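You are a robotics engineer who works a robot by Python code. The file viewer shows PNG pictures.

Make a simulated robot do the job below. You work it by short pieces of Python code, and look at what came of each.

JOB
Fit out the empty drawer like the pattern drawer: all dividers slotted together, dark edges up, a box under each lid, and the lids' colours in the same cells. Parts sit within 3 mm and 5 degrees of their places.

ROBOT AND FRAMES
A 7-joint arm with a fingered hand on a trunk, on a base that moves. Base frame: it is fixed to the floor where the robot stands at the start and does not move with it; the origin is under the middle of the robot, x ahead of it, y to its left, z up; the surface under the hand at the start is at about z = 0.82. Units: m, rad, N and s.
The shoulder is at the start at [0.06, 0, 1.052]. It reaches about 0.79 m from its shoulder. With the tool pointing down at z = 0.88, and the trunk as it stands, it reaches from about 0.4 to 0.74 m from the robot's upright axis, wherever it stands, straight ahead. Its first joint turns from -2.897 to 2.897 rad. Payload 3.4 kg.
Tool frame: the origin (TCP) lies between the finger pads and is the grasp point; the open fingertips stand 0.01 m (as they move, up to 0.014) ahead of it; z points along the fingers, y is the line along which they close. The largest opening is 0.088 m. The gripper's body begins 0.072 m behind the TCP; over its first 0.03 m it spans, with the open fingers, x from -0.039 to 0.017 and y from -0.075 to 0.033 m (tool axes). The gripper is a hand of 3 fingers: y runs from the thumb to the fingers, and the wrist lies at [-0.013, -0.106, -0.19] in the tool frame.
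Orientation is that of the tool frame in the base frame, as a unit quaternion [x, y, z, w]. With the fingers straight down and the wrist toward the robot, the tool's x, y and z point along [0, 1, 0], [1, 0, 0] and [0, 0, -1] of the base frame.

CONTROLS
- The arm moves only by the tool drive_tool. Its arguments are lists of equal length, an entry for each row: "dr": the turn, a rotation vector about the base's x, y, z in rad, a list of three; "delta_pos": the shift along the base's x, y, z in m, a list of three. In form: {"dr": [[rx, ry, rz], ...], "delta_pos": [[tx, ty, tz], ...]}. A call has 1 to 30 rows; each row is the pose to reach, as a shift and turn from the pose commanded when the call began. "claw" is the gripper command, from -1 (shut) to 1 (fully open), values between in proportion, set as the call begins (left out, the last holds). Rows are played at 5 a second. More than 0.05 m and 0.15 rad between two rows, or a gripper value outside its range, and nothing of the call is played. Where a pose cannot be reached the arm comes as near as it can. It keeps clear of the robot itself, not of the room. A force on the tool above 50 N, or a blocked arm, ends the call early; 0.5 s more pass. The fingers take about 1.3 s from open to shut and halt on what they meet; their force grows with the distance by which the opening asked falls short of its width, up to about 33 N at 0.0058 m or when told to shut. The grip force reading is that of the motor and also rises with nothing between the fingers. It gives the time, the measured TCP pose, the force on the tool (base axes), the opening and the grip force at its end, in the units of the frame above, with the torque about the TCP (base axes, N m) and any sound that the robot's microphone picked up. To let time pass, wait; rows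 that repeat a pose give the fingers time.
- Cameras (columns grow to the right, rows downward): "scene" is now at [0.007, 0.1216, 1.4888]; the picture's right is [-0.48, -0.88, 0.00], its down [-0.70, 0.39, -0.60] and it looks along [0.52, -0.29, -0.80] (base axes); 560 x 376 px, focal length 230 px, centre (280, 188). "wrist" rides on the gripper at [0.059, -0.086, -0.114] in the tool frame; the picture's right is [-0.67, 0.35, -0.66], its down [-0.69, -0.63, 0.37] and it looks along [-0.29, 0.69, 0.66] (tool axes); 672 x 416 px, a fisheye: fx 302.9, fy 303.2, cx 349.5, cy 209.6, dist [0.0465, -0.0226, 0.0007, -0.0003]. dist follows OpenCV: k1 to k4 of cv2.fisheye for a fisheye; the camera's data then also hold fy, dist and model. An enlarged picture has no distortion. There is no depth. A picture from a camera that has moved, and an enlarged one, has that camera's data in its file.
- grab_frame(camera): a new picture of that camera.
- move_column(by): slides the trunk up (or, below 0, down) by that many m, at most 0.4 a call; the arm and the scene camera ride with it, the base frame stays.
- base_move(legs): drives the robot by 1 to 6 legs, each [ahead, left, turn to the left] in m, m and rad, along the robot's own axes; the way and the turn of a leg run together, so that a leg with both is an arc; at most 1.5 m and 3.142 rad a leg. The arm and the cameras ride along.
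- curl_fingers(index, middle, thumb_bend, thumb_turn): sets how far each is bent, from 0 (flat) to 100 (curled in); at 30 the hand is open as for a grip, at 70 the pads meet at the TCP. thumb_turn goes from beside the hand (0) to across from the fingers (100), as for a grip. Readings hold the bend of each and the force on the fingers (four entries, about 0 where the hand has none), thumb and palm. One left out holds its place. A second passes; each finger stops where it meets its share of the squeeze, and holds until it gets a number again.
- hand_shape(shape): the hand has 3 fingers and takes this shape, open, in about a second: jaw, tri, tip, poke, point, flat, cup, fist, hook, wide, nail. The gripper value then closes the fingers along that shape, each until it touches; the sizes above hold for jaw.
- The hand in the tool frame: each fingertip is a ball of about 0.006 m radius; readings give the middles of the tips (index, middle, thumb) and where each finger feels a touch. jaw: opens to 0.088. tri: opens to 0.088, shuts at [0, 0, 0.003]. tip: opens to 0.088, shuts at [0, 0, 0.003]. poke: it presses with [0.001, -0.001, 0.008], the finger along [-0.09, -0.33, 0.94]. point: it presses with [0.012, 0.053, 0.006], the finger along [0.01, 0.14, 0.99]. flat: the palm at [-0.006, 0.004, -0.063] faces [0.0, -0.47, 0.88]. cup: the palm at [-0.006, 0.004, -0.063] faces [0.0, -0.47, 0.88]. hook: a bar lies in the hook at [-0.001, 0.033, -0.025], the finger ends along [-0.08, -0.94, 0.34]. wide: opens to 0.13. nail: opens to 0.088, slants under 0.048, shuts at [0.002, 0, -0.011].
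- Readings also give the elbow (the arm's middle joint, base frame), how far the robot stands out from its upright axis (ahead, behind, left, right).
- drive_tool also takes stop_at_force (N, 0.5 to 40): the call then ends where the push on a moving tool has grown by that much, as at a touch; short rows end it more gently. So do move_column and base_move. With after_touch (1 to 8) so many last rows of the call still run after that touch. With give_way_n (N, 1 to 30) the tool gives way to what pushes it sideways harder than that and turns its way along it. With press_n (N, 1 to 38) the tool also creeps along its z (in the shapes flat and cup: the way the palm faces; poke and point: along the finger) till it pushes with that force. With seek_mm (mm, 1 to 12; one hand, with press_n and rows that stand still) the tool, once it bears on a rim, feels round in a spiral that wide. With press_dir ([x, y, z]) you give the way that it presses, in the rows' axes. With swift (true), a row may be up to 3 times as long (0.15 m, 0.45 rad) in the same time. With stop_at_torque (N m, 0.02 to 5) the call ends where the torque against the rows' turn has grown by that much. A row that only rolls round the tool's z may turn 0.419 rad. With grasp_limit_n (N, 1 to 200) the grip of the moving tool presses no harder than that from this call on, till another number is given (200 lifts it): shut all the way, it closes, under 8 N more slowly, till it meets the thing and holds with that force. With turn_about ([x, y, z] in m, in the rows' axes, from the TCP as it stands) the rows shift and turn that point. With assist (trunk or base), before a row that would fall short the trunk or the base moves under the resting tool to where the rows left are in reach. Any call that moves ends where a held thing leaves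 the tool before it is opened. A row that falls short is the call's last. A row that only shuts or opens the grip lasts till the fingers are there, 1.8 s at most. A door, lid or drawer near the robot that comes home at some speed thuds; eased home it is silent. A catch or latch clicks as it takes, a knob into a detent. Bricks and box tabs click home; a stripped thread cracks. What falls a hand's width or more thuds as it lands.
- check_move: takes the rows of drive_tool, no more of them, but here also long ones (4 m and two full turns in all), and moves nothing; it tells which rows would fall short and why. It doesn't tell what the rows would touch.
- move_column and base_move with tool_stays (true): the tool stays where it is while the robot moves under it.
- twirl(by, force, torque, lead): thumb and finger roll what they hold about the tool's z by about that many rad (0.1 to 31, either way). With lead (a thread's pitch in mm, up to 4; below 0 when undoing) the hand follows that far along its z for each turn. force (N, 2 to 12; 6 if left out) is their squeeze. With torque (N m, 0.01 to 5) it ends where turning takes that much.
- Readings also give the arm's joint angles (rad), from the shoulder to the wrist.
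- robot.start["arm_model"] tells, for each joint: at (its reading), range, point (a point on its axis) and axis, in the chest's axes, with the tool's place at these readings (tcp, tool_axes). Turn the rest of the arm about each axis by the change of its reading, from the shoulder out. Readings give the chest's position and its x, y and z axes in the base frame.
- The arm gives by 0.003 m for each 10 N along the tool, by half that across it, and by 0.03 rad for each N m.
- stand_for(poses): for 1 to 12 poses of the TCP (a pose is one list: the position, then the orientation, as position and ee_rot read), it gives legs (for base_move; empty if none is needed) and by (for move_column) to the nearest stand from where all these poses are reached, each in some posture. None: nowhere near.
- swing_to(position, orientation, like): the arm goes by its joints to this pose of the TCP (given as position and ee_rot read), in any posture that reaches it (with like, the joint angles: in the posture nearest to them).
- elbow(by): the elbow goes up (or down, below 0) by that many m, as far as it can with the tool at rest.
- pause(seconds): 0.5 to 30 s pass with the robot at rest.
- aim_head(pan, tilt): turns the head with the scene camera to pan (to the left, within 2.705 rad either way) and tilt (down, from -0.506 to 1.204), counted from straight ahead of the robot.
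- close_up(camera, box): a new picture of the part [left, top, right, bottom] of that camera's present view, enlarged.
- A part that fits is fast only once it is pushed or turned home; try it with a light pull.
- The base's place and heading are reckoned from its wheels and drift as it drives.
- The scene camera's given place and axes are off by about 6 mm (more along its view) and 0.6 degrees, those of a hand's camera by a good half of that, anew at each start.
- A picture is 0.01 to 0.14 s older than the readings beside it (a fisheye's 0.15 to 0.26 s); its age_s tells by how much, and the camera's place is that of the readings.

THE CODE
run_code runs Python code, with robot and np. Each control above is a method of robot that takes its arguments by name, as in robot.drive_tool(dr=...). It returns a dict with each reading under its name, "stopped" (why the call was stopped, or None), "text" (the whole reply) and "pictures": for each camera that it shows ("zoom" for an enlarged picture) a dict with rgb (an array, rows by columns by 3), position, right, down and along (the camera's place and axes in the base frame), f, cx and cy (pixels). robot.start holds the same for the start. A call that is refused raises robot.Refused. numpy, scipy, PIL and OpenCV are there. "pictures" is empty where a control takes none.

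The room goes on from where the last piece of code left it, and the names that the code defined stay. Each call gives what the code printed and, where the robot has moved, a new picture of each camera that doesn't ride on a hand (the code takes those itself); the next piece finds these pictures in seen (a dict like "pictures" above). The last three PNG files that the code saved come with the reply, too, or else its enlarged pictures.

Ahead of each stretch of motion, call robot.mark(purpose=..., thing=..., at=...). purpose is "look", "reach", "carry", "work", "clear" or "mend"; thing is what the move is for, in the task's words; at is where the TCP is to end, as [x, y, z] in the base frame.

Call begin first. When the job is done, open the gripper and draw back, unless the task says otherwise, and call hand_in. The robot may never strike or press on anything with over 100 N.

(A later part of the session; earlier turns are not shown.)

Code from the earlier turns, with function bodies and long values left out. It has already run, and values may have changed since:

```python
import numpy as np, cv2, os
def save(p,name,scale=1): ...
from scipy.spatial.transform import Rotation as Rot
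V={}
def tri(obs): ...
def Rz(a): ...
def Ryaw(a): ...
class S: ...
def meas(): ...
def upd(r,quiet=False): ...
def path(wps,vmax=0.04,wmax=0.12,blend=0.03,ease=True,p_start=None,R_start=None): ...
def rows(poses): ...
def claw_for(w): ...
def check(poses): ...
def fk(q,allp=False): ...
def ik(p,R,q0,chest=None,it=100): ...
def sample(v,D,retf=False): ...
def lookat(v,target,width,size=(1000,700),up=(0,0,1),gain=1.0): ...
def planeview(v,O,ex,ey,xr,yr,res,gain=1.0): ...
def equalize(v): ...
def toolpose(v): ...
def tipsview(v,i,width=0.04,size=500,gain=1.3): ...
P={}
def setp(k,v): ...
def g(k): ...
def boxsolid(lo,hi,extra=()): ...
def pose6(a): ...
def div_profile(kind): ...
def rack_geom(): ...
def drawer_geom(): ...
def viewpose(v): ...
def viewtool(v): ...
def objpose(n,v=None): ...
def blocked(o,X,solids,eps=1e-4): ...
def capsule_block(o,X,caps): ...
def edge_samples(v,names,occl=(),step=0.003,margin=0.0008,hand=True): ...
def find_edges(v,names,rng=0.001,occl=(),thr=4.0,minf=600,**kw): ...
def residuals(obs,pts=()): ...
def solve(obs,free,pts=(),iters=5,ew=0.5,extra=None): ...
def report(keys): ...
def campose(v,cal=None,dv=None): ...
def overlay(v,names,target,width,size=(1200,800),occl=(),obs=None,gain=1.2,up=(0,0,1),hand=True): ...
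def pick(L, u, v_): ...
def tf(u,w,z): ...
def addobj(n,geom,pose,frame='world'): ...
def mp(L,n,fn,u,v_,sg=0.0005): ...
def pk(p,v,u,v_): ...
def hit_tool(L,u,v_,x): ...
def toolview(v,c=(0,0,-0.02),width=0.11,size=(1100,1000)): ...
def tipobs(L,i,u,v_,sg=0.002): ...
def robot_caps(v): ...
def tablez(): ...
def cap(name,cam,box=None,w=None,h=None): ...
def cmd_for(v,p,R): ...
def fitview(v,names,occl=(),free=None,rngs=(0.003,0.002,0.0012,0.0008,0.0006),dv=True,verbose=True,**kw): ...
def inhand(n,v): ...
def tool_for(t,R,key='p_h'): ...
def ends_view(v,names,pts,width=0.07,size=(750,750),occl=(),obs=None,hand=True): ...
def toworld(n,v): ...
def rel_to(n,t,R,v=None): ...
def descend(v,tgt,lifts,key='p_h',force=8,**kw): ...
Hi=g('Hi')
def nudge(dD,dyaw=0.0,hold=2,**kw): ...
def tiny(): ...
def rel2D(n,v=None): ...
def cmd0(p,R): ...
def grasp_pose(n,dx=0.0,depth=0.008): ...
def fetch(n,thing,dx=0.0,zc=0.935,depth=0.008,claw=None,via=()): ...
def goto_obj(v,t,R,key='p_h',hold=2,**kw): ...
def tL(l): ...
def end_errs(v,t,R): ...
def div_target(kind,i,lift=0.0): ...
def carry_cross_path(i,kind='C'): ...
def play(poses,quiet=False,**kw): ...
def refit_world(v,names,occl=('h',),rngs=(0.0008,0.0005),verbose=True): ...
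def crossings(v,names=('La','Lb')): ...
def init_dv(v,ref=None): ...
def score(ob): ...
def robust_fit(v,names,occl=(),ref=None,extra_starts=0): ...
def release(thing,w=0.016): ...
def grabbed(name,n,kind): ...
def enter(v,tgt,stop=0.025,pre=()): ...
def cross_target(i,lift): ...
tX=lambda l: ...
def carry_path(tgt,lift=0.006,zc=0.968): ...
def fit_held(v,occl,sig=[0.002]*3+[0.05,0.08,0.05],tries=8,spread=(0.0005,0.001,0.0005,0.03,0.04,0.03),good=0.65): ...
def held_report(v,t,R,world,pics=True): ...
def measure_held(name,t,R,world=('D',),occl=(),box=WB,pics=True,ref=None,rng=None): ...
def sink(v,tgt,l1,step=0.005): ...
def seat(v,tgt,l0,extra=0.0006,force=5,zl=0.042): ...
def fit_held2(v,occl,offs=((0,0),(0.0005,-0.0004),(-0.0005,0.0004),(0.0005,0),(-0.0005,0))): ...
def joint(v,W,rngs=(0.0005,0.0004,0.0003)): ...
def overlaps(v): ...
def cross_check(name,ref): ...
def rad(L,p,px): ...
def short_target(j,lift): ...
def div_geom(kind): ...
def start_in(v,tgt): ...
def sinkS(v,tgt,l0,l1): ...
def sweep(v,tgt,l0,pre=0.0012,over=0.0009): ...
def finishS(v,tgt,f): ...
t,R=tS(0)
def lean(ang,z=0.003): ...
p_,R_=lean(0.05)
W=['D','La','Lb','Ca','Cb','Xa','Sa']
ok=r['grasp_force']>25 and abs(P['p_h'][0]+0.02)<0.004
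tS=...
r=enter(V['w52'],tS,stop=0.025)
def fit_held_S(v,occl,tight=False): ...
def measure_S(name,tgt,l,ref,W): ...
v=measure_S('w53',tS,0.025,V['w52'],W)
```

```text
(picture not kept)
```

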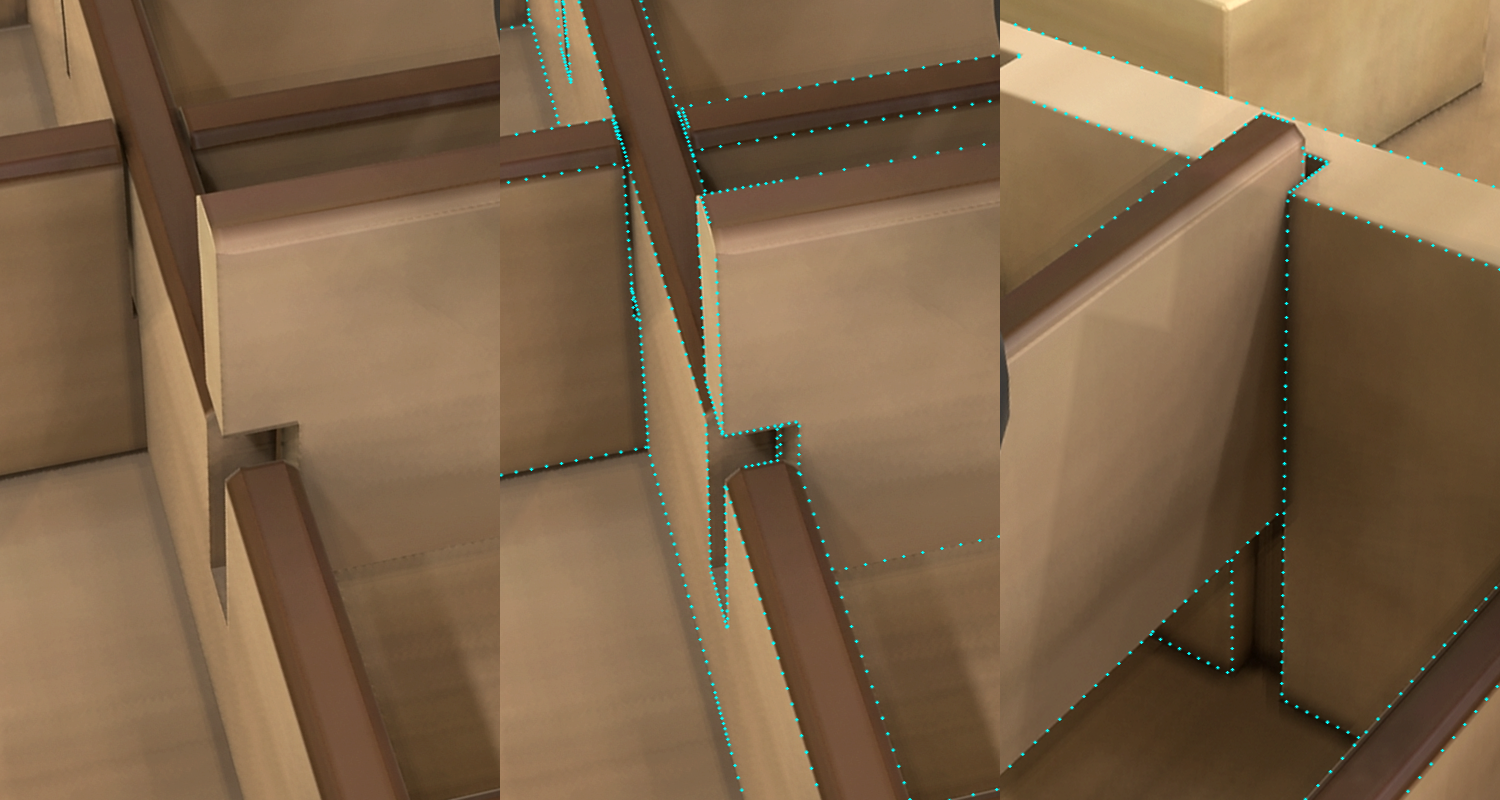

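```python
r,l=sweep(V['w53'],tS,0.025,over=0.0007);print(r.get('mean force'),r['finger forces'])
v=measure_S('w54',tS,l,V['w53'],W)
if not r['stopped'] and abs(v['tab'][2])<0.002:
    r=finishS(v,tS,r['mean force']);print(r.get('mean force'),r['finger forces'])
    v=measure_S('w55',tS,0,V['w54'],W);save(v['full'],'a.png',1.4)
```

```text
time_s 152.4 | position [0.2784, -0.4262, 0.885] | ee_rot [0.821, 0.57, 0.01, 0.037] | contact_force [0.1, 0.2, 0.3] | wrist_torque [0.03, 0.02, 0.04] | opening 0.0001 | grasp_force 32.7 | finger forces [19.1, 11.0, 0.0, 0.0, 30.1, 0.0] | joint angles [1.424, 0.531, 0.134, 1.822, 1.035, 0.583, -1.808] | stopped None
[0.38, -0.4, -0.44] [19.1, 11.0, 0.0, 0.0, 30.1, 0.0]
world 1207 1751 Xa [-224.8724   -0.5042   20.8882 1569.925    -1.4382   -0.4807]
heldS [115] 128 [-0.0212  0.0011 -0.0088 -0.0078  0.0758  0.0219]
rel mm/mrad [-0.2474 -0.0225 -0.3015  0.4878 -0.3702  2.1912]
bottom ends mm [-0.2642  0.0861 -0.2794 -0.2639 -0.1752 -0.3236]
tab mm [-0.2556  0.0909 -0.2805]
true-cmd [ 2.4135 -0.5127 -0.483 ] [ 8.104  -2.2736  3.3571]
0.015993608379436853 0.4932284103888247 0.00016440947012960822 0.0007556311357096025
time_s 154.2 | position [0.2783, -0.4256, 0.8671] | ee_rot [0.821, 0.57, 0.011, 0.038] | contact_force [0.0, 0.8, 2.6] | wrist_torque [0.0, 0.01, 0.02] | opening 0.0001 | grasp_force 32.5 | finger forces [19.3, 11.3, 0.1, 0.0, 31.0, 0.0] | joint angles [1.41, 0.569, 0.119, 1.826, 1.098, 0.565, -1.88] | stopped None
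[0.0, -0.2, 1.66] [19.3, 11.3, 0.1, 0.0, 31.0, 0.0]
world 1147 1665 Xa [-224.9139   -0.2952   20.9116 1569.6884   -0.502    -0.4691]
heldS [105] 123 [-0.0212  0.0012 -0.0088 -0.0126  0.0772  0.0274]
rel mm/mrad [ 0.6832 -0.2051  0.0341  1.8292  4.0371 -4.3642]
bottom ends mm [ 0.8641 -0.548  -0.2073  0.8662 -0.028   0.2746]
tab mm [ 0.7704 -0.4922 -0.1949]
true-cmd [ 2.1604 -0.2095  0.192 ] [ 7.3313 -2.2627  3.1014]
at 154 s; pictures: scene, z.png, b.png, a.png
```

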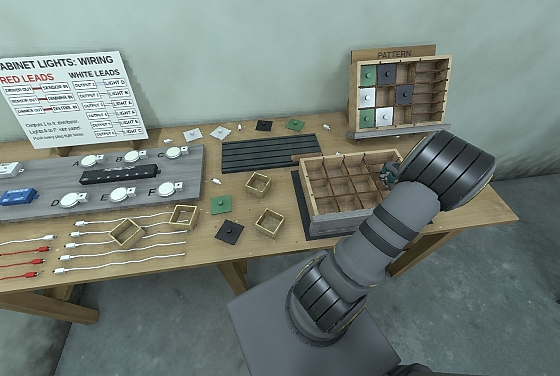

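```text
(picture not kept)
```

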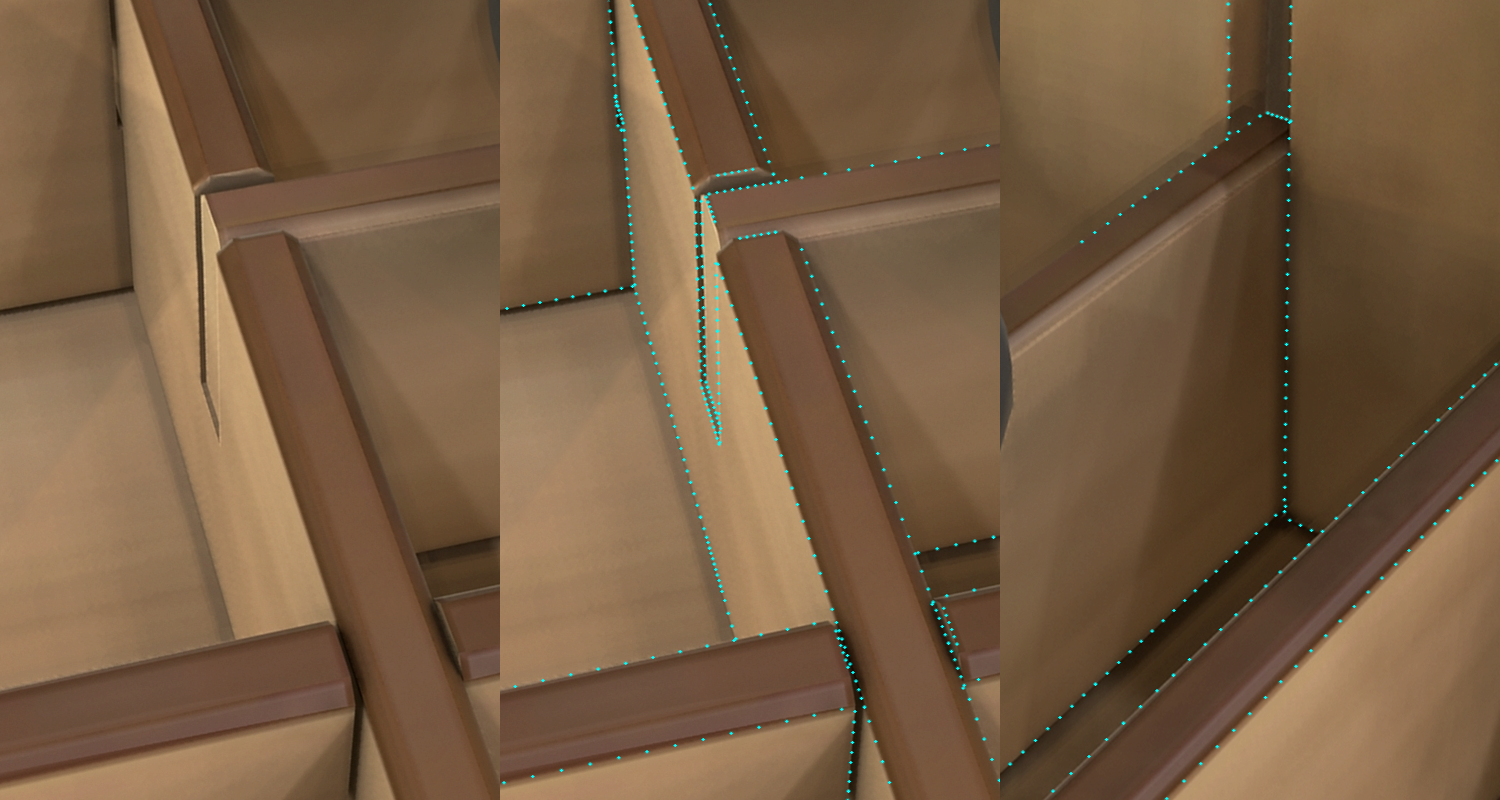

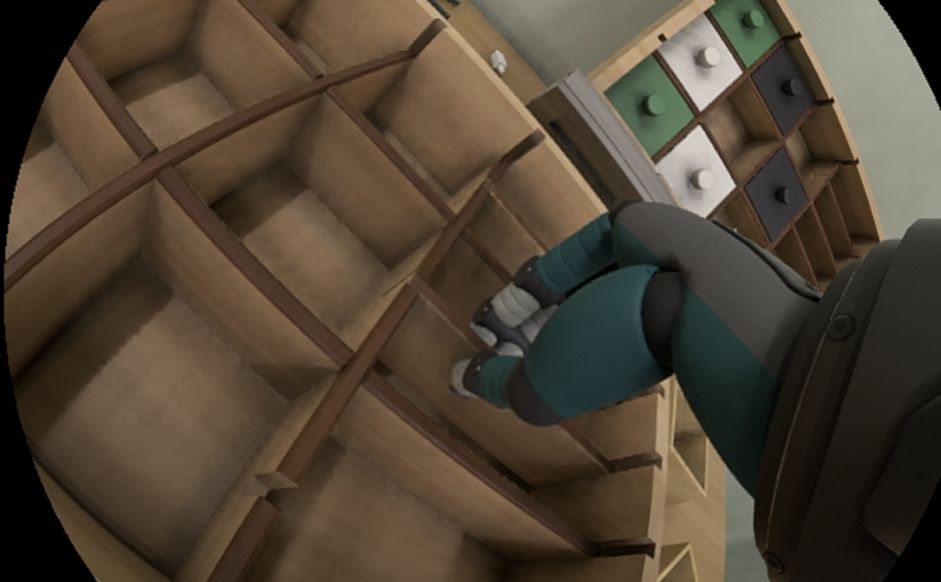

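```python
addobj('Sb',lambda:div_geom('S'),[-0.2250+0.003-0.0003-g('LS')/2,-0.0002,0.0207,0,0,0],'D');W.append('Sb')
release('second short divider')
r=fetch('S1','last short divider',dx=0.02,depth=0.007)
v=grabbed('w56','S1','S')
ok=r['grasp_force']>25 and abs(P['p_h'][0]+0.02)<0.004
if ok:
    P['p_h'][[1,3,4,5]]=[0.0013,-0.012,0.08,0.027]
    tS=lambda l:short_target(2,l)
    ps=carry_path(tS,lift=0.007,zc=0.955);c=check(ps);print(len(ps),c[:200])
    if c.startswith('every'):
        robot.mark(purpose='carry',thing='last short divider',at=[float(x) for x in tool_for(*tS(0))[0]])
        r=play(ps);print(r['touch'],r['fingertips'])
        v=measure_held('w57',*tS(Hi),world=W);fit_held_S(v,W);held_report(v,*tS(Hi),W);save(v['full'],'b.png',1.4)
```

```text
16 every row is in reach
fingertips at the last pose, as now bent (base frame): [[0.543, -0.246, 0.859], [0.538, -0.259, 0.859], [0.514, -0.241, 0.86]]
time_s 159.0 | position [0.5275, -0.2464, 0.8623] | ee_rot [0.819, 0.573, 0.0, -0.002] | contact_force [-0.3, 0.5, -0.6] | wrist_torque [0.03, -0.02, -0.04] | opening 0.0175 | grasp_force 0.1 | finger forces [0.0, 0.0, 0.0, 0.0, 0.1, 0.1] | joint angles [0.56, 0.621, 0.017, 1.719, 0.583, 0.201, -0.737] | stopped None
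time_s 160.4 | position [0.5278, -0.2464, 0.8623] | ee_rot [0.819, 0.573, 0.0, -0.002] | contact_force [0.8, -0.5, -0.6] | wrist_torque [0.0, -0.02, 0.0] | opening 0.0011 | grasp_force 33.3 | finger forces [19.0, 11.4, 0.1, 0.0, 29.6, 0.1] | joint angles [0.562, 0.621, 0.019, 1.719, 0.585, 0.199, -0.738] | stopped None
[[0.0045, 0.0013, 0.0036], [-0.0105, 0.0023, 0.0027], [-0.0011, -0.0046, 0.0016]] [[0.0051, 0.0046, 0.0032], [-0.0108, 0.0047, 0.0034], [-0.0012, -0.0071, 0.0018]]
   start 187 0.147 [-0.0006  0.0001 -0.0004  0.0005  0.0003  0.0004]
[-0.0206  0.0007 -0.0081 -0.0017 -0.0079 -0.0032]
w56 (66, 0.3804830806855502, 0.8939393939393939) {'h': 66}
p_h        [-0.0213  0.     -0.0079  0.0073 -0.0157  0.0057] +- [0.0001 0.0003 0.0004 0.005  0.0131 0.0053]
19 every row is in reach
fingertips at the last pose, as now bent (base frame): [[0.213, -0.396, 0.937], [0.208, -0.412, 0.937], [0.201, -0.398, 0.937]]
time_s 165.0 | position [0.2076, -0.3998, 0.9409] | ee_rot [0.824, 0.565, 0.014, 0.038] | contact_force [-0.6, 0.1, -0.8] | wrist_torque [0.0, -0.03, -0.04] | opening 0.0001 | grasp_force 33.0 | finger forces [19.6, 12.5, 0.0, 0.1, 32.1, 0.1] | joint angles [1.29, 0.286, -0.211, 1.979, 1.052, 0.817, -1.857] | stopped None
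[[0.0057, 0.0023, 0.0026], [-0.0093, 0.0007, 0.0028], [-0.0005, -0.0041, 0.0021]] [[0.0058, 0.0056, 0.0035], [-0.0104, 0.0036, 0.0031], [0.0001, -0.0077, 0.0025]]
held 1 92 106 0.109 [-0.0215 -0.0001 -0.0081  0.0532  0.0564  0.006 ]
   start 1094 0.308 [-0.0015 -0.0007  0.0013  0.0006 -0.0006 -0.0009]
   start 1092 0.308 [-0.0015 -0.0007  0.0013  0.0006 -0.0006 -0.0009]
   start 1092 0.31 [-0.0015 -0.0007  0.0013  0.0006 -0.0006 -0.0009]
held 1 92 112 0.143 [-0.0214 -0.0006 -0.0085  0.0533  0.0519  0.0063]
rel mm/mrad [ -0.1804  -2.002   -6.1933 -26.864   -9.3031  70.6845]
bottom ends mm [-0.7941  3.4124 -5.7139 -0.4912 -5.0238 -6.7091]
true-cmd [ 2.2788 -0.423  -0.379 ] [ 8.3332 -0.0577 -1.4893]
heldS [172, 172, 171] 211 [-0.0214 -0.0005 -0.0085  0.0532  0.0523  0.0063]
rel mm/mrad [ -0.1866  -1.9788  -6.181  -26.4778  -9.2404  70.6165]
bottom ends mm [-0.7966  3.4142 -5.704  -0.4943 -5.0136 -6.6935]
at 165 s; pictures: scene, c.png, a.png, b.png
```

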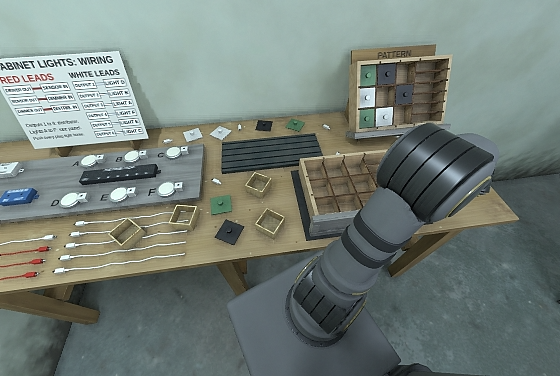

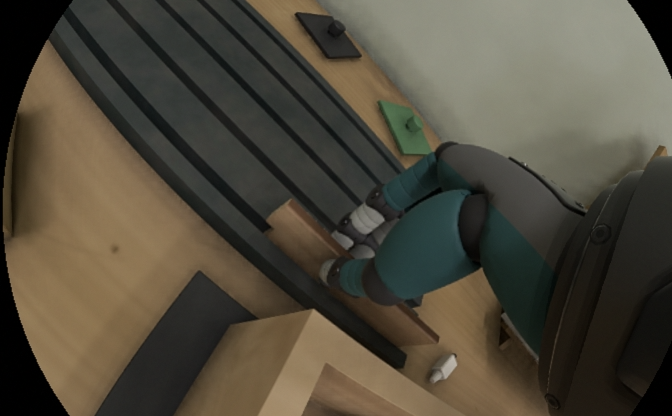

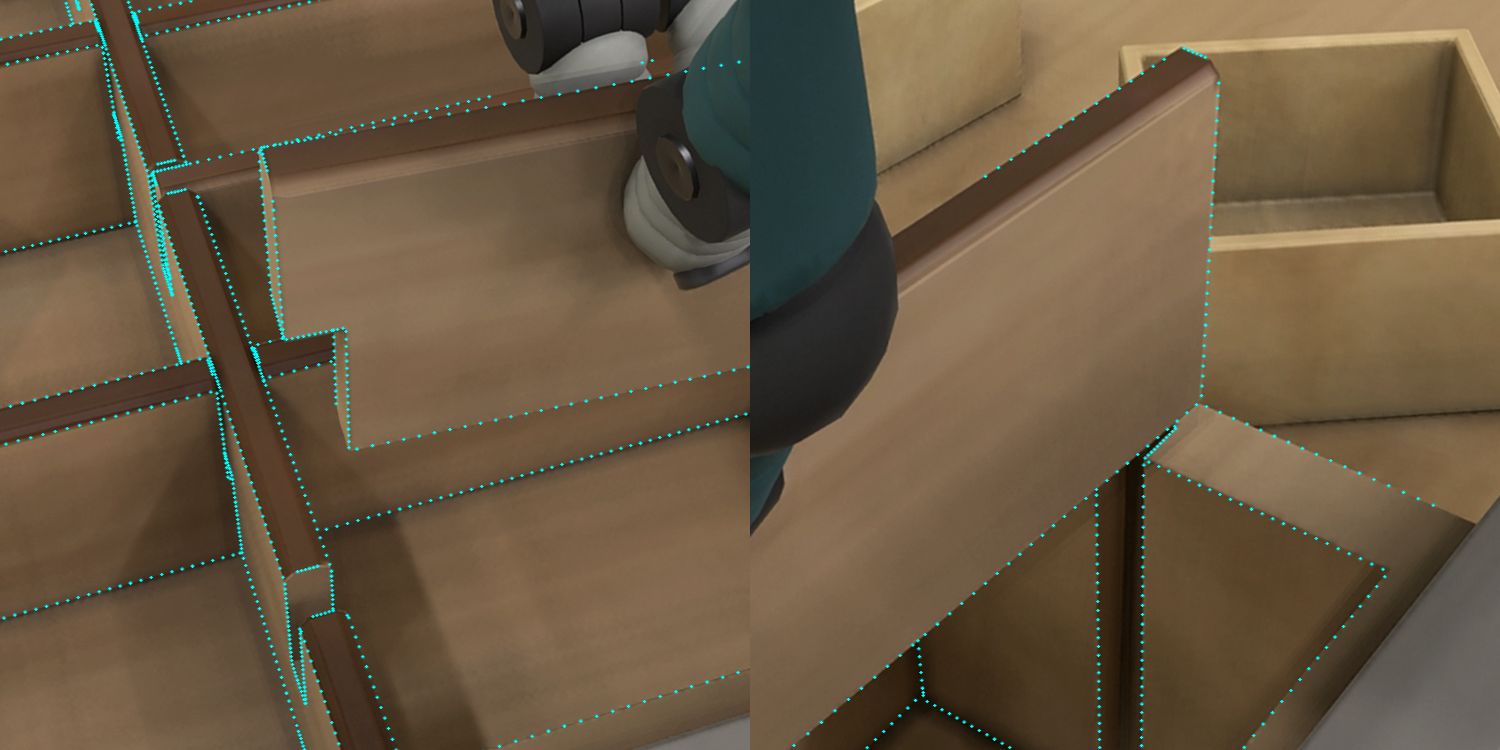

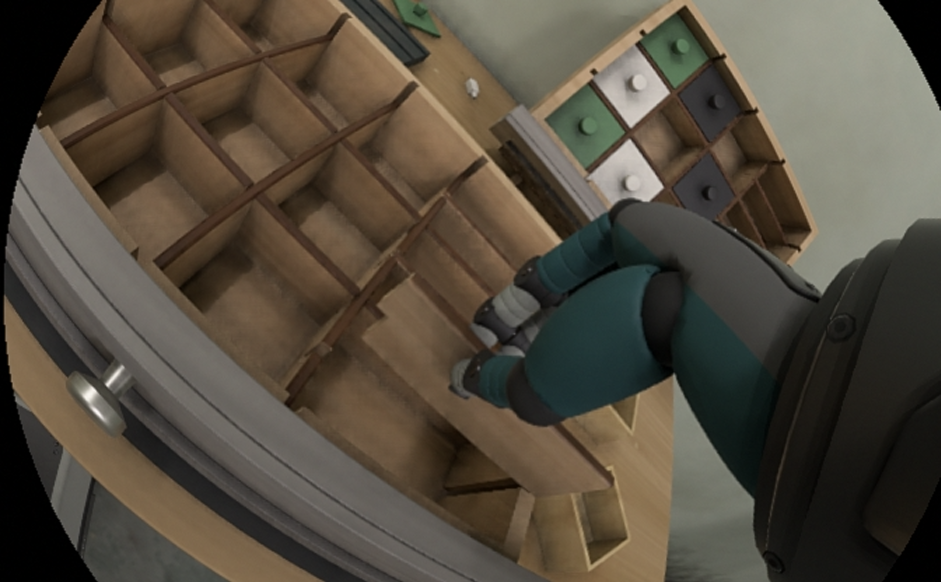

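```python
r=goto_obj(V['w57'],*tS(Hi+0.0025),wmax=0.05)
v=measure_S('w58',tS,Hi,V['w57'],W)
e=end_errs(v,*tS(Hi))
if abs(e[1,1])<0.001 and e[1,2]<-0.0005:
    r=enter(v,tS,stop=0.025);print(r.get('mean force'),r['finger forces'])
    v=measure_S('w59',tS,0.025,V['w58'],W)
```

```text
time_s 166.3 | position [0.2072, -0.3992, 0.9362] | ee_rot [0.802, 0.596, 0.01, 0.026] | contact_force [-0.3, -0.3, -0.2] | wrist_torque [-0.03, 0.02, -0.05] | opening 0.0001 | grasp_force 33.4 | finger forces [18.8, 13.1, 0.0, 0.0, 31.9, 0.0] | joint angles [1.288, 0.321, -0.213, 1.934, 1.004, 0.867, -1.864] | stopped None
world 1530 2195 Xa [-224.7517   -0.2286   21.0201 1570.6075   -3.7035   -0.5215]
held 1 96 110 0.152 [-0.0215  0.     -0.0081  0.0272  0.0548  0.0209]
heldS [180, 179, 180] 206 [-0.0215  0.     -0.0081  0.0273  0.0552  0.0207]
rel mm/mrad [  0.7774   0.373   -2.033    0.8319   8.3079 -26.1006]
bottom ends mm [ 1.1295 -1.2254 -2.5305  1.1742  1.8864 -1.5386]
tab mm [ 0.9377 -1.1252 -2.5047]
true-cmd [ 2.4865  0.6244 -0.6487] [ 3.0328 -0.1906 -2.3879]
at 166 s; pictures: scene, z.png, b.png
```

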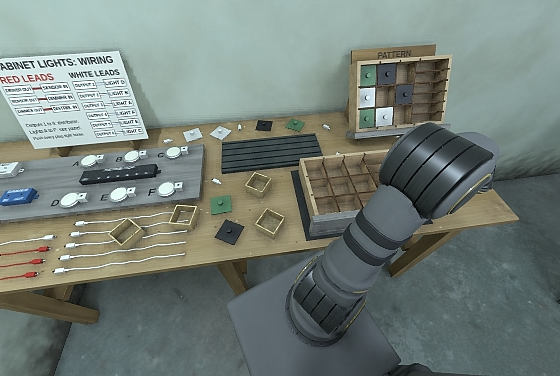

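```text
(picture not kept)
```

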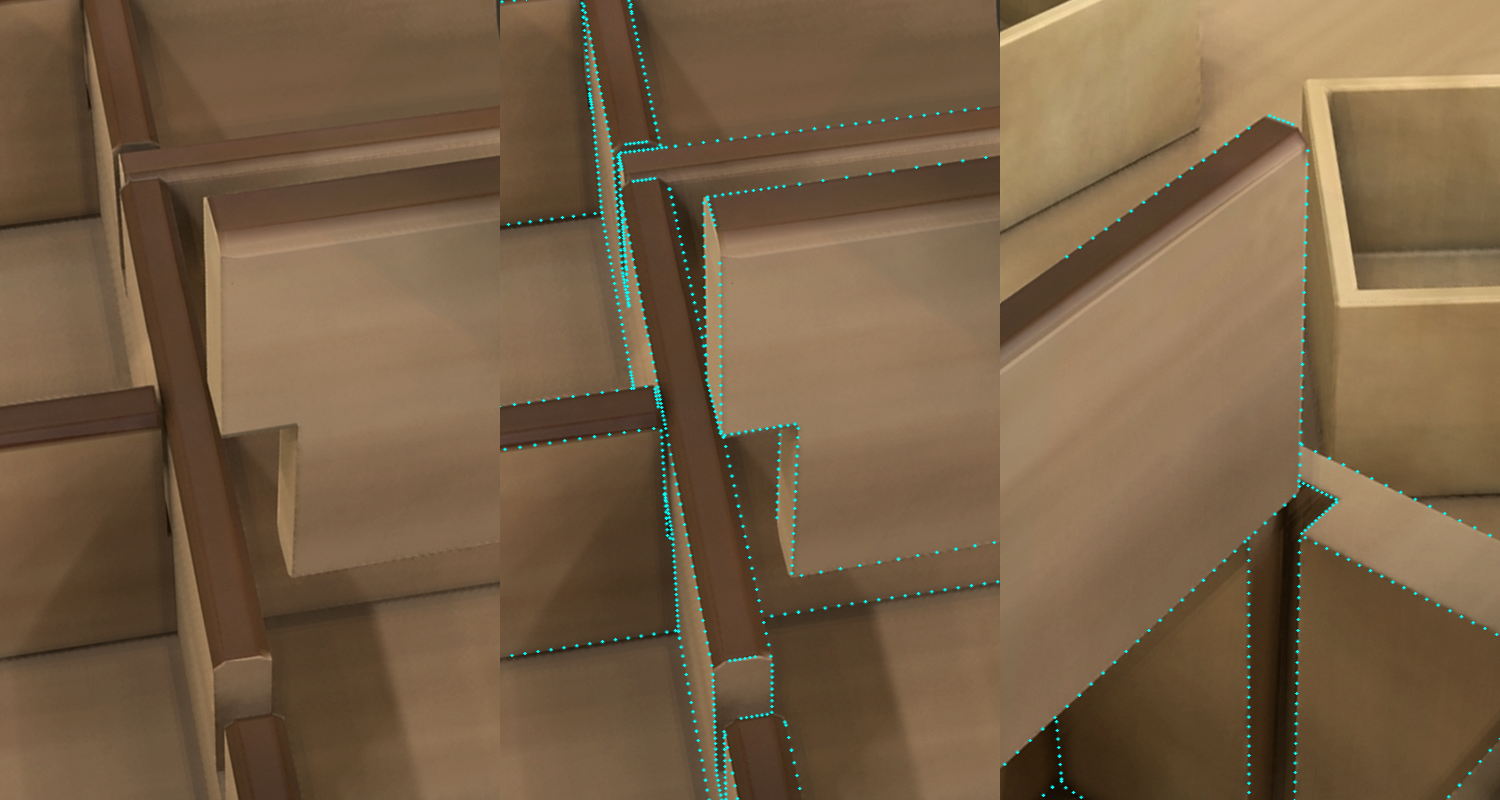

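```python
r=start_in(V['w58'],tS)
v=measure_S('w59',tS,Hi-0.005,V['w58'],W)
e=end_errs(v,*tS(Hi-0.005))
if abs(e[1,2])<0.0025 and abs(e[1,1])<0.001:
    r=sinkS(v,tS,Hi-0.005,0.025);print(r.get('mean force'),r['finger forces'])
    v=measure_S('w60',tS,0.025,V['w59'],W)
```

```text
time_s 167.7 | position [0.2076, -0.4, 0.9285] | ee_rot [0.811, 0.584, 0.006, 0.028] | contact_force [-0.1, 1.0, 0.2] | wrist_torque [0.02, 0.01, -0.03] | opening 0.0001 | grasp_force 32.5 | finger forces [19.1, 12.9, 0.0, 0.1, 32.1, 0.0] | joint angles [1.286, 0.323, -0.208, 1.957, 1.031, 0.826, -1.876] | stopped None
world 1460 2110 Xa [-224.7435   -0.1651   21.1015 1570.8022   -3.516    -0.548 ]
held 1 92 107 0.137 [-0.0215 -0.     -0.0082  0.0315  0.0601  0.0176]
heldS [176, 175, 176] 203 [-0.0215  0.     -0.0082  0.0318  0.0604  0.0174]
rel mm/mrad [-0.0366  0.7735 -0.1126  5.5224 -2.4728  5.0869]
bottom ends mm [-0.1485  0.8269  0.0348 -0.1466  0.2211 -0.2617]
tab mm [-0.0913  0.9403  0.0278]
true-cmd [ 3.2628  0.2813 -0.5658] [ 3.7496 -0.1606 -3.4046]
time_s 169.9 | position [0.2081, -0.3999, 0.8933] | ee_rot [0.808, 0.588, 0.01, 0.025] | contact_force [0.7, -0.2, 0.1] | wrist_torque [-0.02, -0.03, -0.02] | opening 0.0001 | grasp_force 33.1 | finger forces [18.6, 12.9, 0.0, 0.0, 31.7, 0.0] | joint angles [1.316, 0.414, -0.183, 1.967, 1.119, 0.796, -2.0] | stopped None
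[0.06, -0.38, -0.01] [18.6, 12.9, 0.0, 0.0, 31.7, 0.0]
world 1213 1799 Xa [-224.8272   -0.1847   21.1045 1570.7735   -2.1836   -0.4948]
heldS [127] 160 [-0.0216  0.0001 -0.0081  0.0252  0.0615  0.0232]
rel mm/mrad [ -0.4757  -0.1157   0.137    4.2261  12.4274 -10.3195]
bottom ends mm [ 0.0764 -0.923  -0.6092  0.0919  0.3044  0.8754]
tab mm [-0.2117 -0.7924 -0.5698]
true-cmd [ 2.8312  0.0058 -0.5105] [11.3419  0.3594  0.2949]
at 170 s; pictures: scene, z.png, b.png
```

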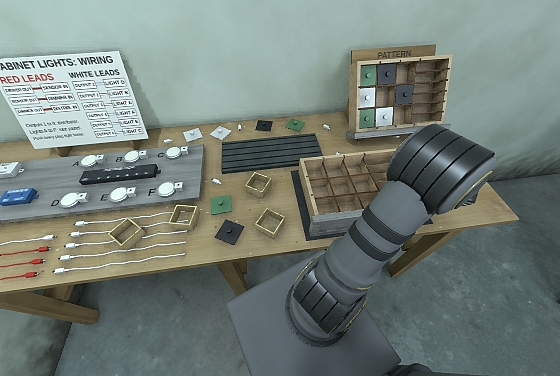

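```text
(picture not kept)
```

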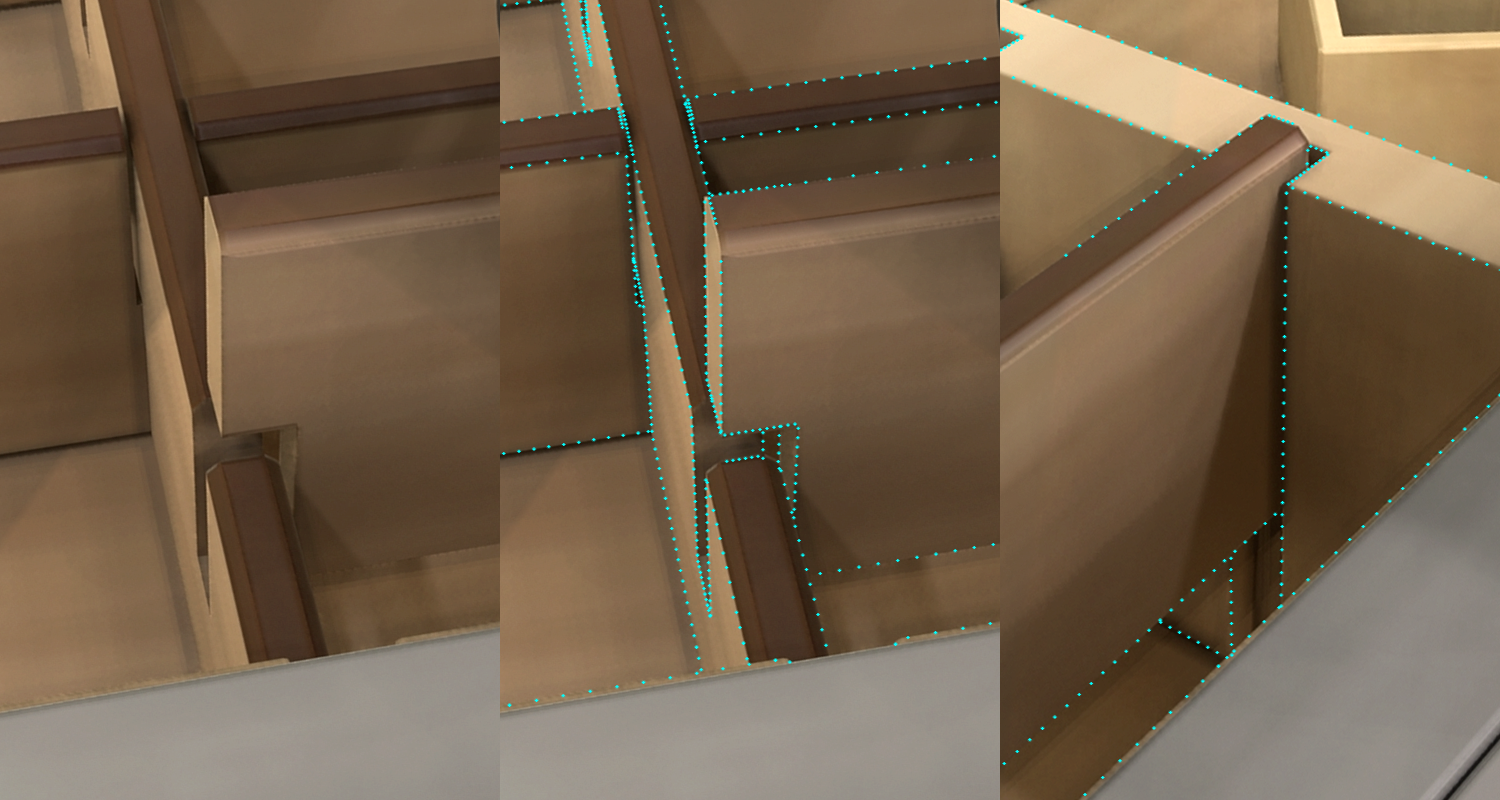

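```python
r,l=sweep(V['w60'],tS,0.025,pre=0.0015,over=0.0008);print(r.get('mean force'),r['finger forces'])
v=measure_S('w61',tS,l,V['w60'],W)
if not r['stopped'] and abs(v['tab'][2])<0.002:
    r=finishS(v,tS,r['mean force']);print(r.get('mean force'),r['finger forces'],r['wrist_torque'])
    v=measure_S('w62',tS,0,V['w61'],W);save(v['full'],'a.png',1.4)
```

```text
time_s 172.3 | position [0.2064, -0.4003, 0.8872] | ee_rot [0.808, 0.588, 0.01, 0.025] | contact_force [-1.9, -0.1, 1.7] | wrist_torque [0.06, 0.03, -0.04] | opening 0.0001 | grasp_force 32.6 | finger forces [19.4, 12.0, 0.0, 0.0, 32.6, 0.0] | joint angles [1.319, 0.428, -0.18, 1.965, 1.133, 0.789, -2.016] | stopped stopped in row 9: the force on the tool changed by as much as was asked; the commanded pose now lies on the row's line, as far along as the tool got
STOPPED stopped in row 9: the force on the tool changed by as much as was asked; the commanded pose now lies on the row's line, as far along as the tool got
None [19.4, 12.0, 0.0, 0.0, 32.6, 0.0]
world 1163 1663 Xa [-224.8844   -0.0997   21.0984 1570.3862   -0.7636   -0.4637]
heldS [25] 93 [-0.0215 -0.001  -0.0076  0.0181  0.0475  0.0387]
rel mm/mrad [ -1.0994  -1.0433  -2.8682  -8.3693  28.0508 -18.1429]
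bottom ends mm [ 0.1364 -1.7658 -4.5553  0.2029  0.4114 -1.2198]
tab mm [-0.5158 -1.8996 -4.4614]
true-cmd [ 3.6707 -1.1708  0.2337] [ 0.2718 -4.0061 -1.8189]
at 172 s; pictures: scene, z.png, b.png
```

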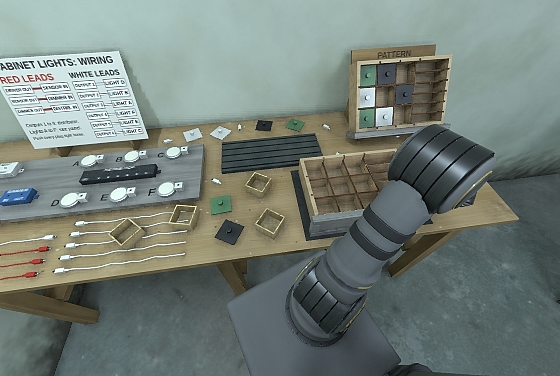

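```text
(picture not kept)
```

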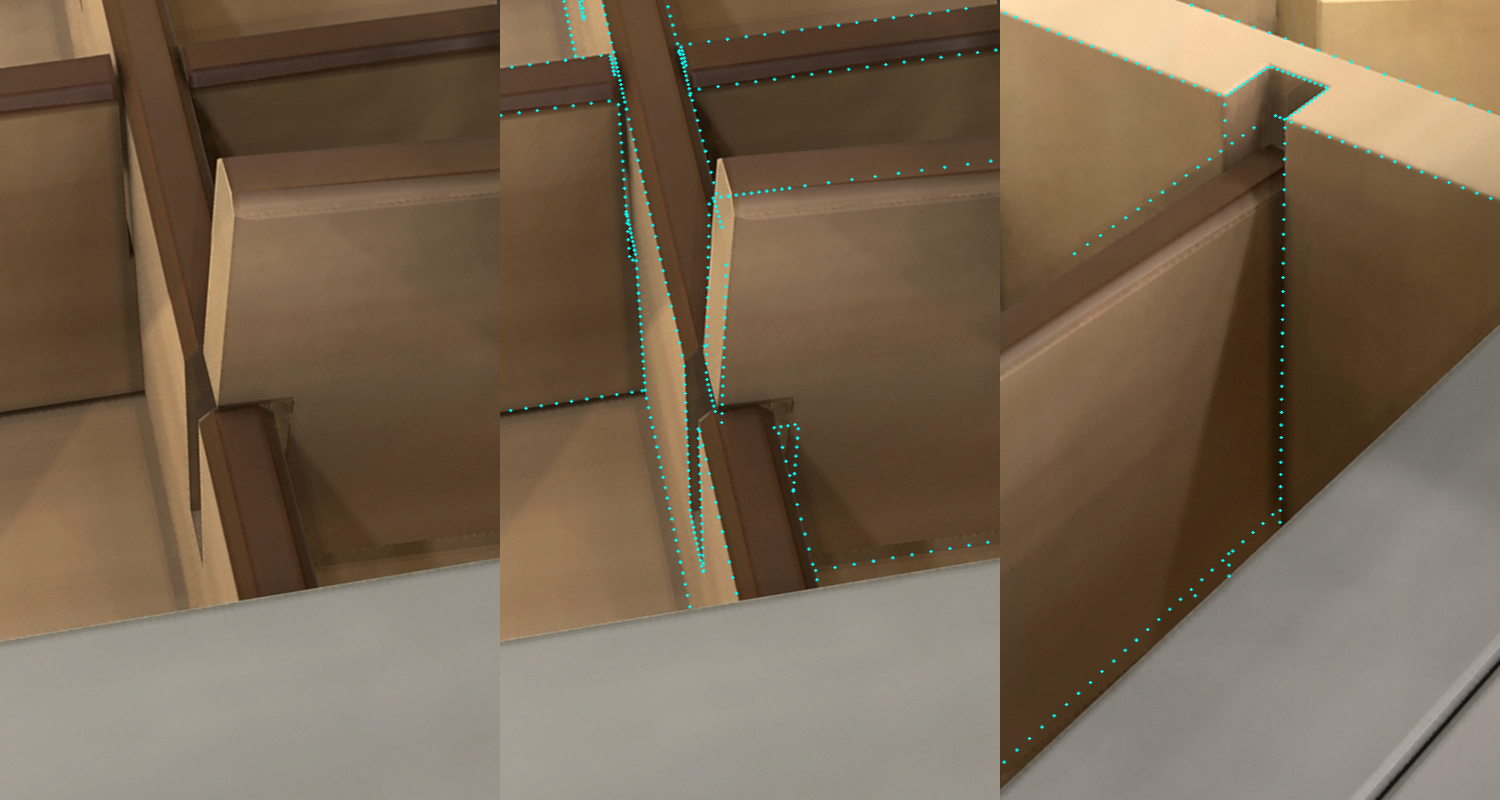

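```python
v=V['w61'];P['p_h'][:]=[-0.0222,0.0001,-0.0083,0.025,0.06,0.09]
fit_held(v,W,sig=[0.001,0.0005,0.0004,0.02,0.02,0.05],spread=(0.0005,0.0002,0.0002,0.01,0.01,0.02),tries=8,good=0.75);fit_held_S(v,W,True)
t,R=tS(0.0217);held_report(v,t,R,W,False)
a,A_=objpose('h',v);q=np.array([g('LS')/2-0.003,0,g('H')-g('sdb')]);v['tab']=R.T@(a+A_@q-t)-q;print('tab mm',1000*v['tab'])
save(np.hstack([lookat(v,a+A_@q,0.02,(500,800),gain=1.8)['rgb'],overlay(v,['h']+W,a+A_@q,0.02,(500,800),gain=1.8)['rgb'],overlay(v,['h']+W,a+A_@[-0.055,0,0.03],0.05,(500,800),gain=1.5)['rgb']]),'b.png')
```

```text
held 3 47 62 0.189 [-0.0222 -0.0007 -0.0079  0.0257  0.1014  0.0873]
heldS [95] 120 [-0.0222 -0.0007 -0.0079  0.0269  0.1022  0.0862]
rel mm/mrad [ -1.7235  -0.7652   2.8592  46.3217  75.7374 -10.3714]
bottom ends mm [ 1.505  -3.3837 -1.8428  1.8532 -2.3575  7.2058]
tab mm [-0.2393 -2.2731 -1.5236]
at 172 s; pictures: z.png, b.png
```

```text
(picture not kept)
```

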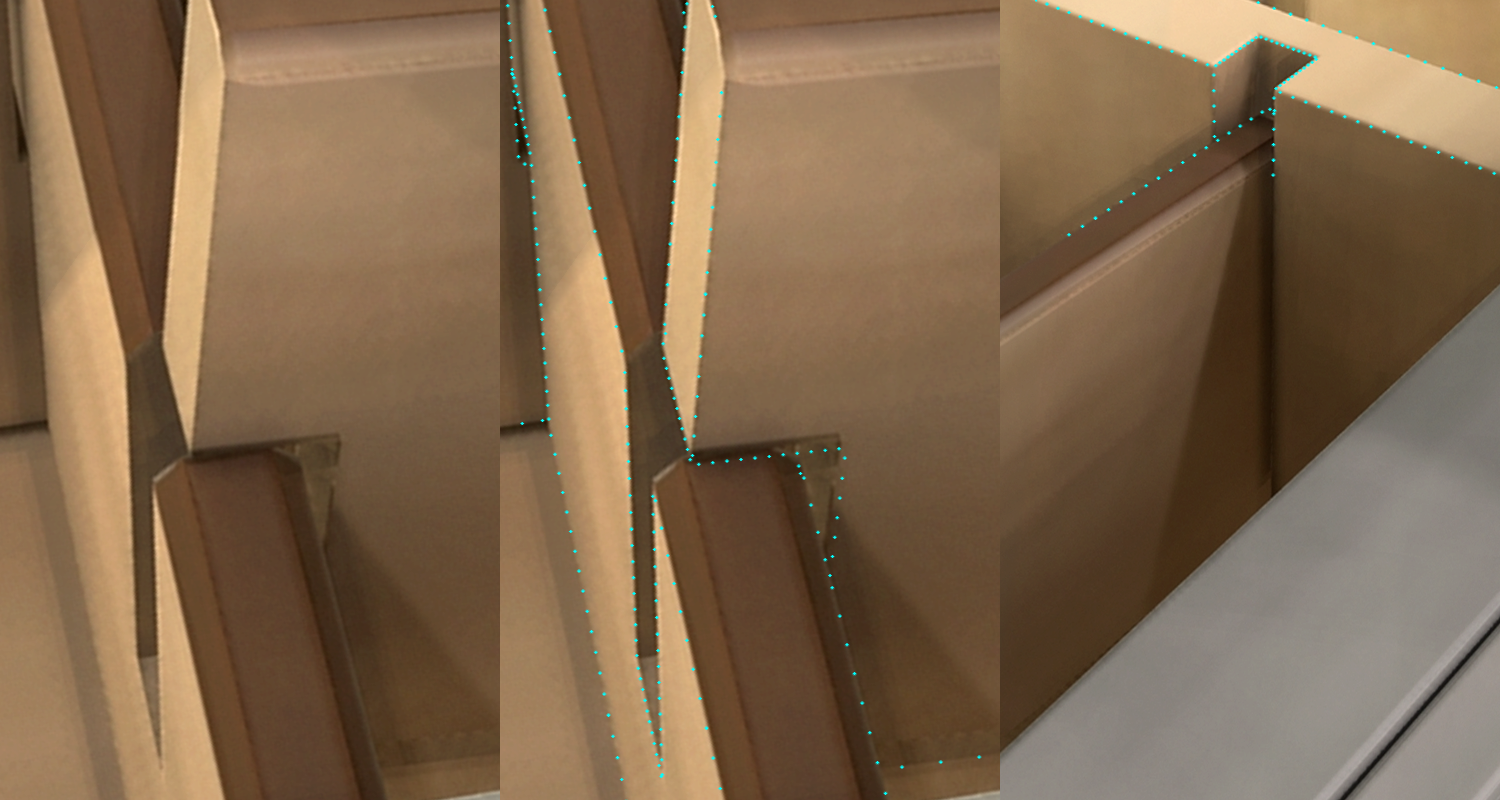

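```python
t,R=tS(0)
r=play([(S.p+R@[0,y,-z],S.R) for y,z in((0.0001,0.001),(0.0003,0.0018),(0.0004,0.0024),(0.0004,0.0024),(0.0004,0.0024))]);print(r.get('mean force'))
P['p_h'][:]=[-0.0218,0.0001,-0.0083,0.02,0.06,0.04]
v=cap('w62','wrist',[100,0,520,416],112,112);P['dv_w62'][:]=init_dv(v,V['w61']);fitview(v,W,occl=['h'],rngs=(0.002,0.0012,0.0008,0.0005))
def refitS(v,tgt,l,tries=8):
    fit_held(v,W,sig=[0.001,0.0004,0.0003,0.02,0.01,0.05],spread=(0.0005,0.0002,0.0002,0.01,0.005,0.02),tries=tries,good=0.75);fit_held_S(v,W,True)
    t,R=tgt(l);held_report(v,t,R,W,False)
    a,A_=objpose('h',v);q=np.array([g('LS')/2-0.003,0,g('H')-g('sdb')]);v['tab']=R.T@(a+A_@q-t)-q;print('tab mm',1000*v['tab'])
    save(np.hstack([lookat(v,a+A_@q,0.02,(500,800),gain=1.8)['rgb'],overlay(v,['h']+W,a+A_@q,0.04,(500,800),gain=1.8)['rgb'],overlay(v,['h']+W,a+A_@[-0.055,0,0.03],0.05,(500,800),gain=1.5)['rgb']]),'b.png')
refitS(v,tS,0.0217)
```

```text
time_s 173.4 | position [0.2071, -0.3992, 0.8885] | ee_rot [0.808, 0.588, 0.01, 0.025] | contact_force [0.0, 0.3, -0.6] | wrist_torque [0.02, 0.0, -0.06] | opening 0.0001 | grasp_force 33.2 | finger forces [19.6, 12.1, 0.0, 0.0, 32.0, 0.0] | joint angles [1.318, 0.422, -0.18, 1.967, 1.129, 0.791, -2.012] | stopped None
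[-0.29, -0.06, -0.64]
w62 (1322, 0.2738949608472817, 0.9916792738275341) {'D': 286, 'La': 208, 'Lb': 175, 'Ca': 141, 'Cb': 170, 'Xa': 299, 'Sa': 24, 'Sb': 19}
dv_w62     [-0.0006 -0.0016  0.0007  0.0005 -0.0008 -0.0006] +- [0.0003 0.0003 0.0002 0.0001 0.0001 0.0001]
held 7 55 74 0.257 [-0.0218 -0.0005 -0.0081  0.0329  0.0608  0.049 ]
heldS [117] 149 [-0.0219 -0.0005 -0.008   0.0334  0.0598  0.0491]
rel mm/mrad [-0.5224  0.0574  0.9535  2.8315 39.4965 -3.7238]
bottom ends mm [ 1.2125 -0.2923 -1.4366  1.3063  0.145   3.2729]
tab mm [ 0.2968 -0.2137 -1.2999]
at 173 s; pictures: scene, z.png, b.png
```

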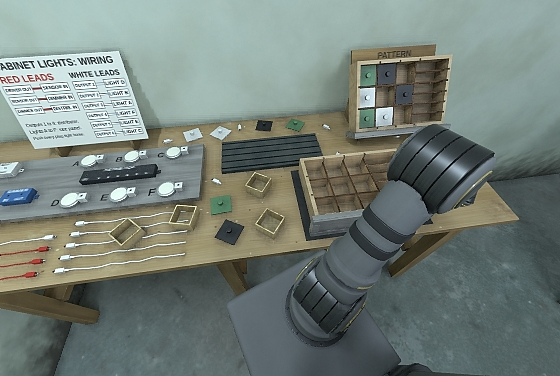

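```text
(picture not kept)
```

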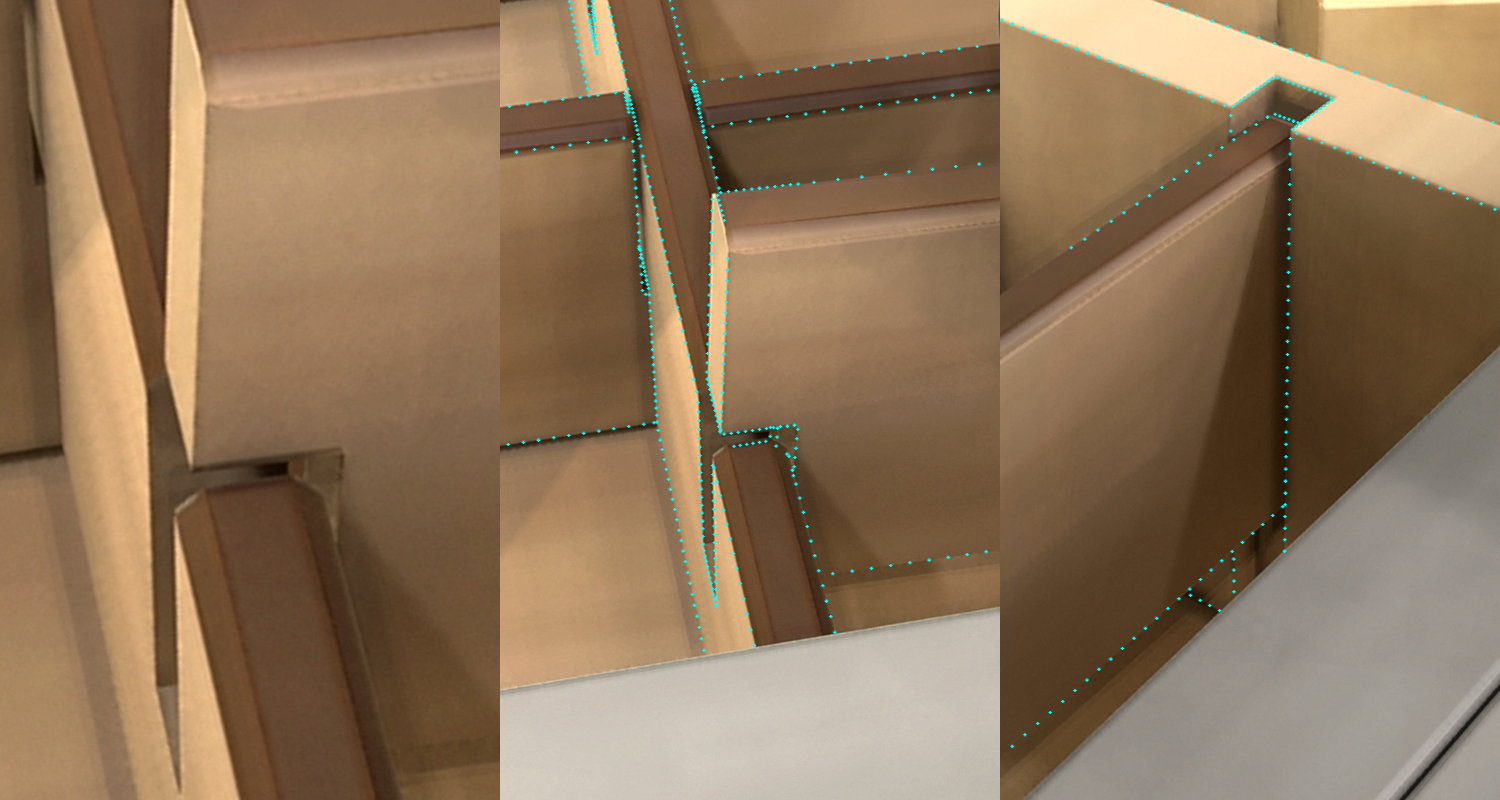

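```python
t,R=tS(0)
seq=[(0.0002,0.001),(0.00025,0.002),(0.00035,0.0028),(0.0005,0.0035),(0.0006,0.0042),(0.0005,0.0055),(0.0004,0.007),(0.0004,0.007),(0.0004,0.007)]
r=play([(S.p+R@[0,y,z],S.R) for y,z in seq],stop_at_force=5);print(r.get('mean force'))
v=cap('w63','wrist',[100,0,520,416],112,112);P['dv_w63'][:]=init_dv(v,V['w62']);fitview(v,W,occl=['h'],rngs=(0.002,0.0012,0.0008,0.0005))
refitS(v,tS,0.0217)
```

```text
time_s 175.4 | position [0.2084, -0.4002, 0.8831] | ee_rot [0.808, 0.588, 0.01, 0.025] | contact_force [-1.7, 0.6, 0.5] | wrist_torque [0.02, -0.01, -0.03] | opening 0.0001 | grasp_force 33.3 | finger forces [18.3, 12.0, 0.1, 0.0, 31.7, 0.1] | joint angles [1.321, 0.44, -0.175, 1.967, 1.147, 0.782, -2.033] | stopped None
[-1.2, 0.29, -0.24]
w63 (1253, 0.3677850306511321, 0.9936153232242618) {'D': 276, 'La': 198, 'Lb': 167, 'Ca': 113, 'Cb': 168, 'Xa': 289, 'Sa': 19, 'Sb': 23}
dv_w63     [ 0.0002 -0.0033 -0.0004  0.0008 -0.0013 -0.0002] +- [0.0003 0.0003 0.0002 0.0001 0.0001 0.0001]
held 7 36 46 0.188 [-0.0216 -0.0002 -0.008   0.0354  0.0679  0.0219]
heldS [67] 81 [-0.0216 -0.0002 -0.008   0.035   0.0705  0.0221]
rel mm/mrad [-0.4205  0.6767  7.5231 13.1027 12.0196 -1.0539]
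bottom ends mm [0.1173 0.027  6.7989 0.126  0.1433 8.2331]
tab mm [-0.1618  0.3347  6.8387]
at 175 s; pictures: scene, z.png, b.png
```

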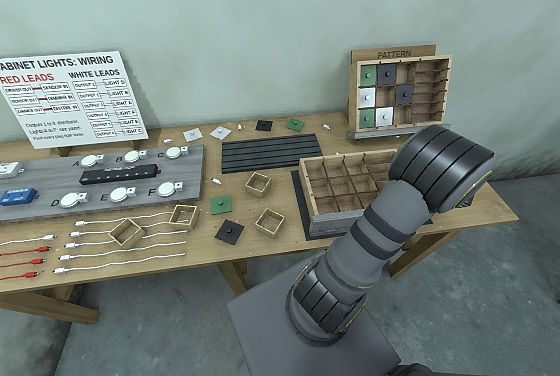

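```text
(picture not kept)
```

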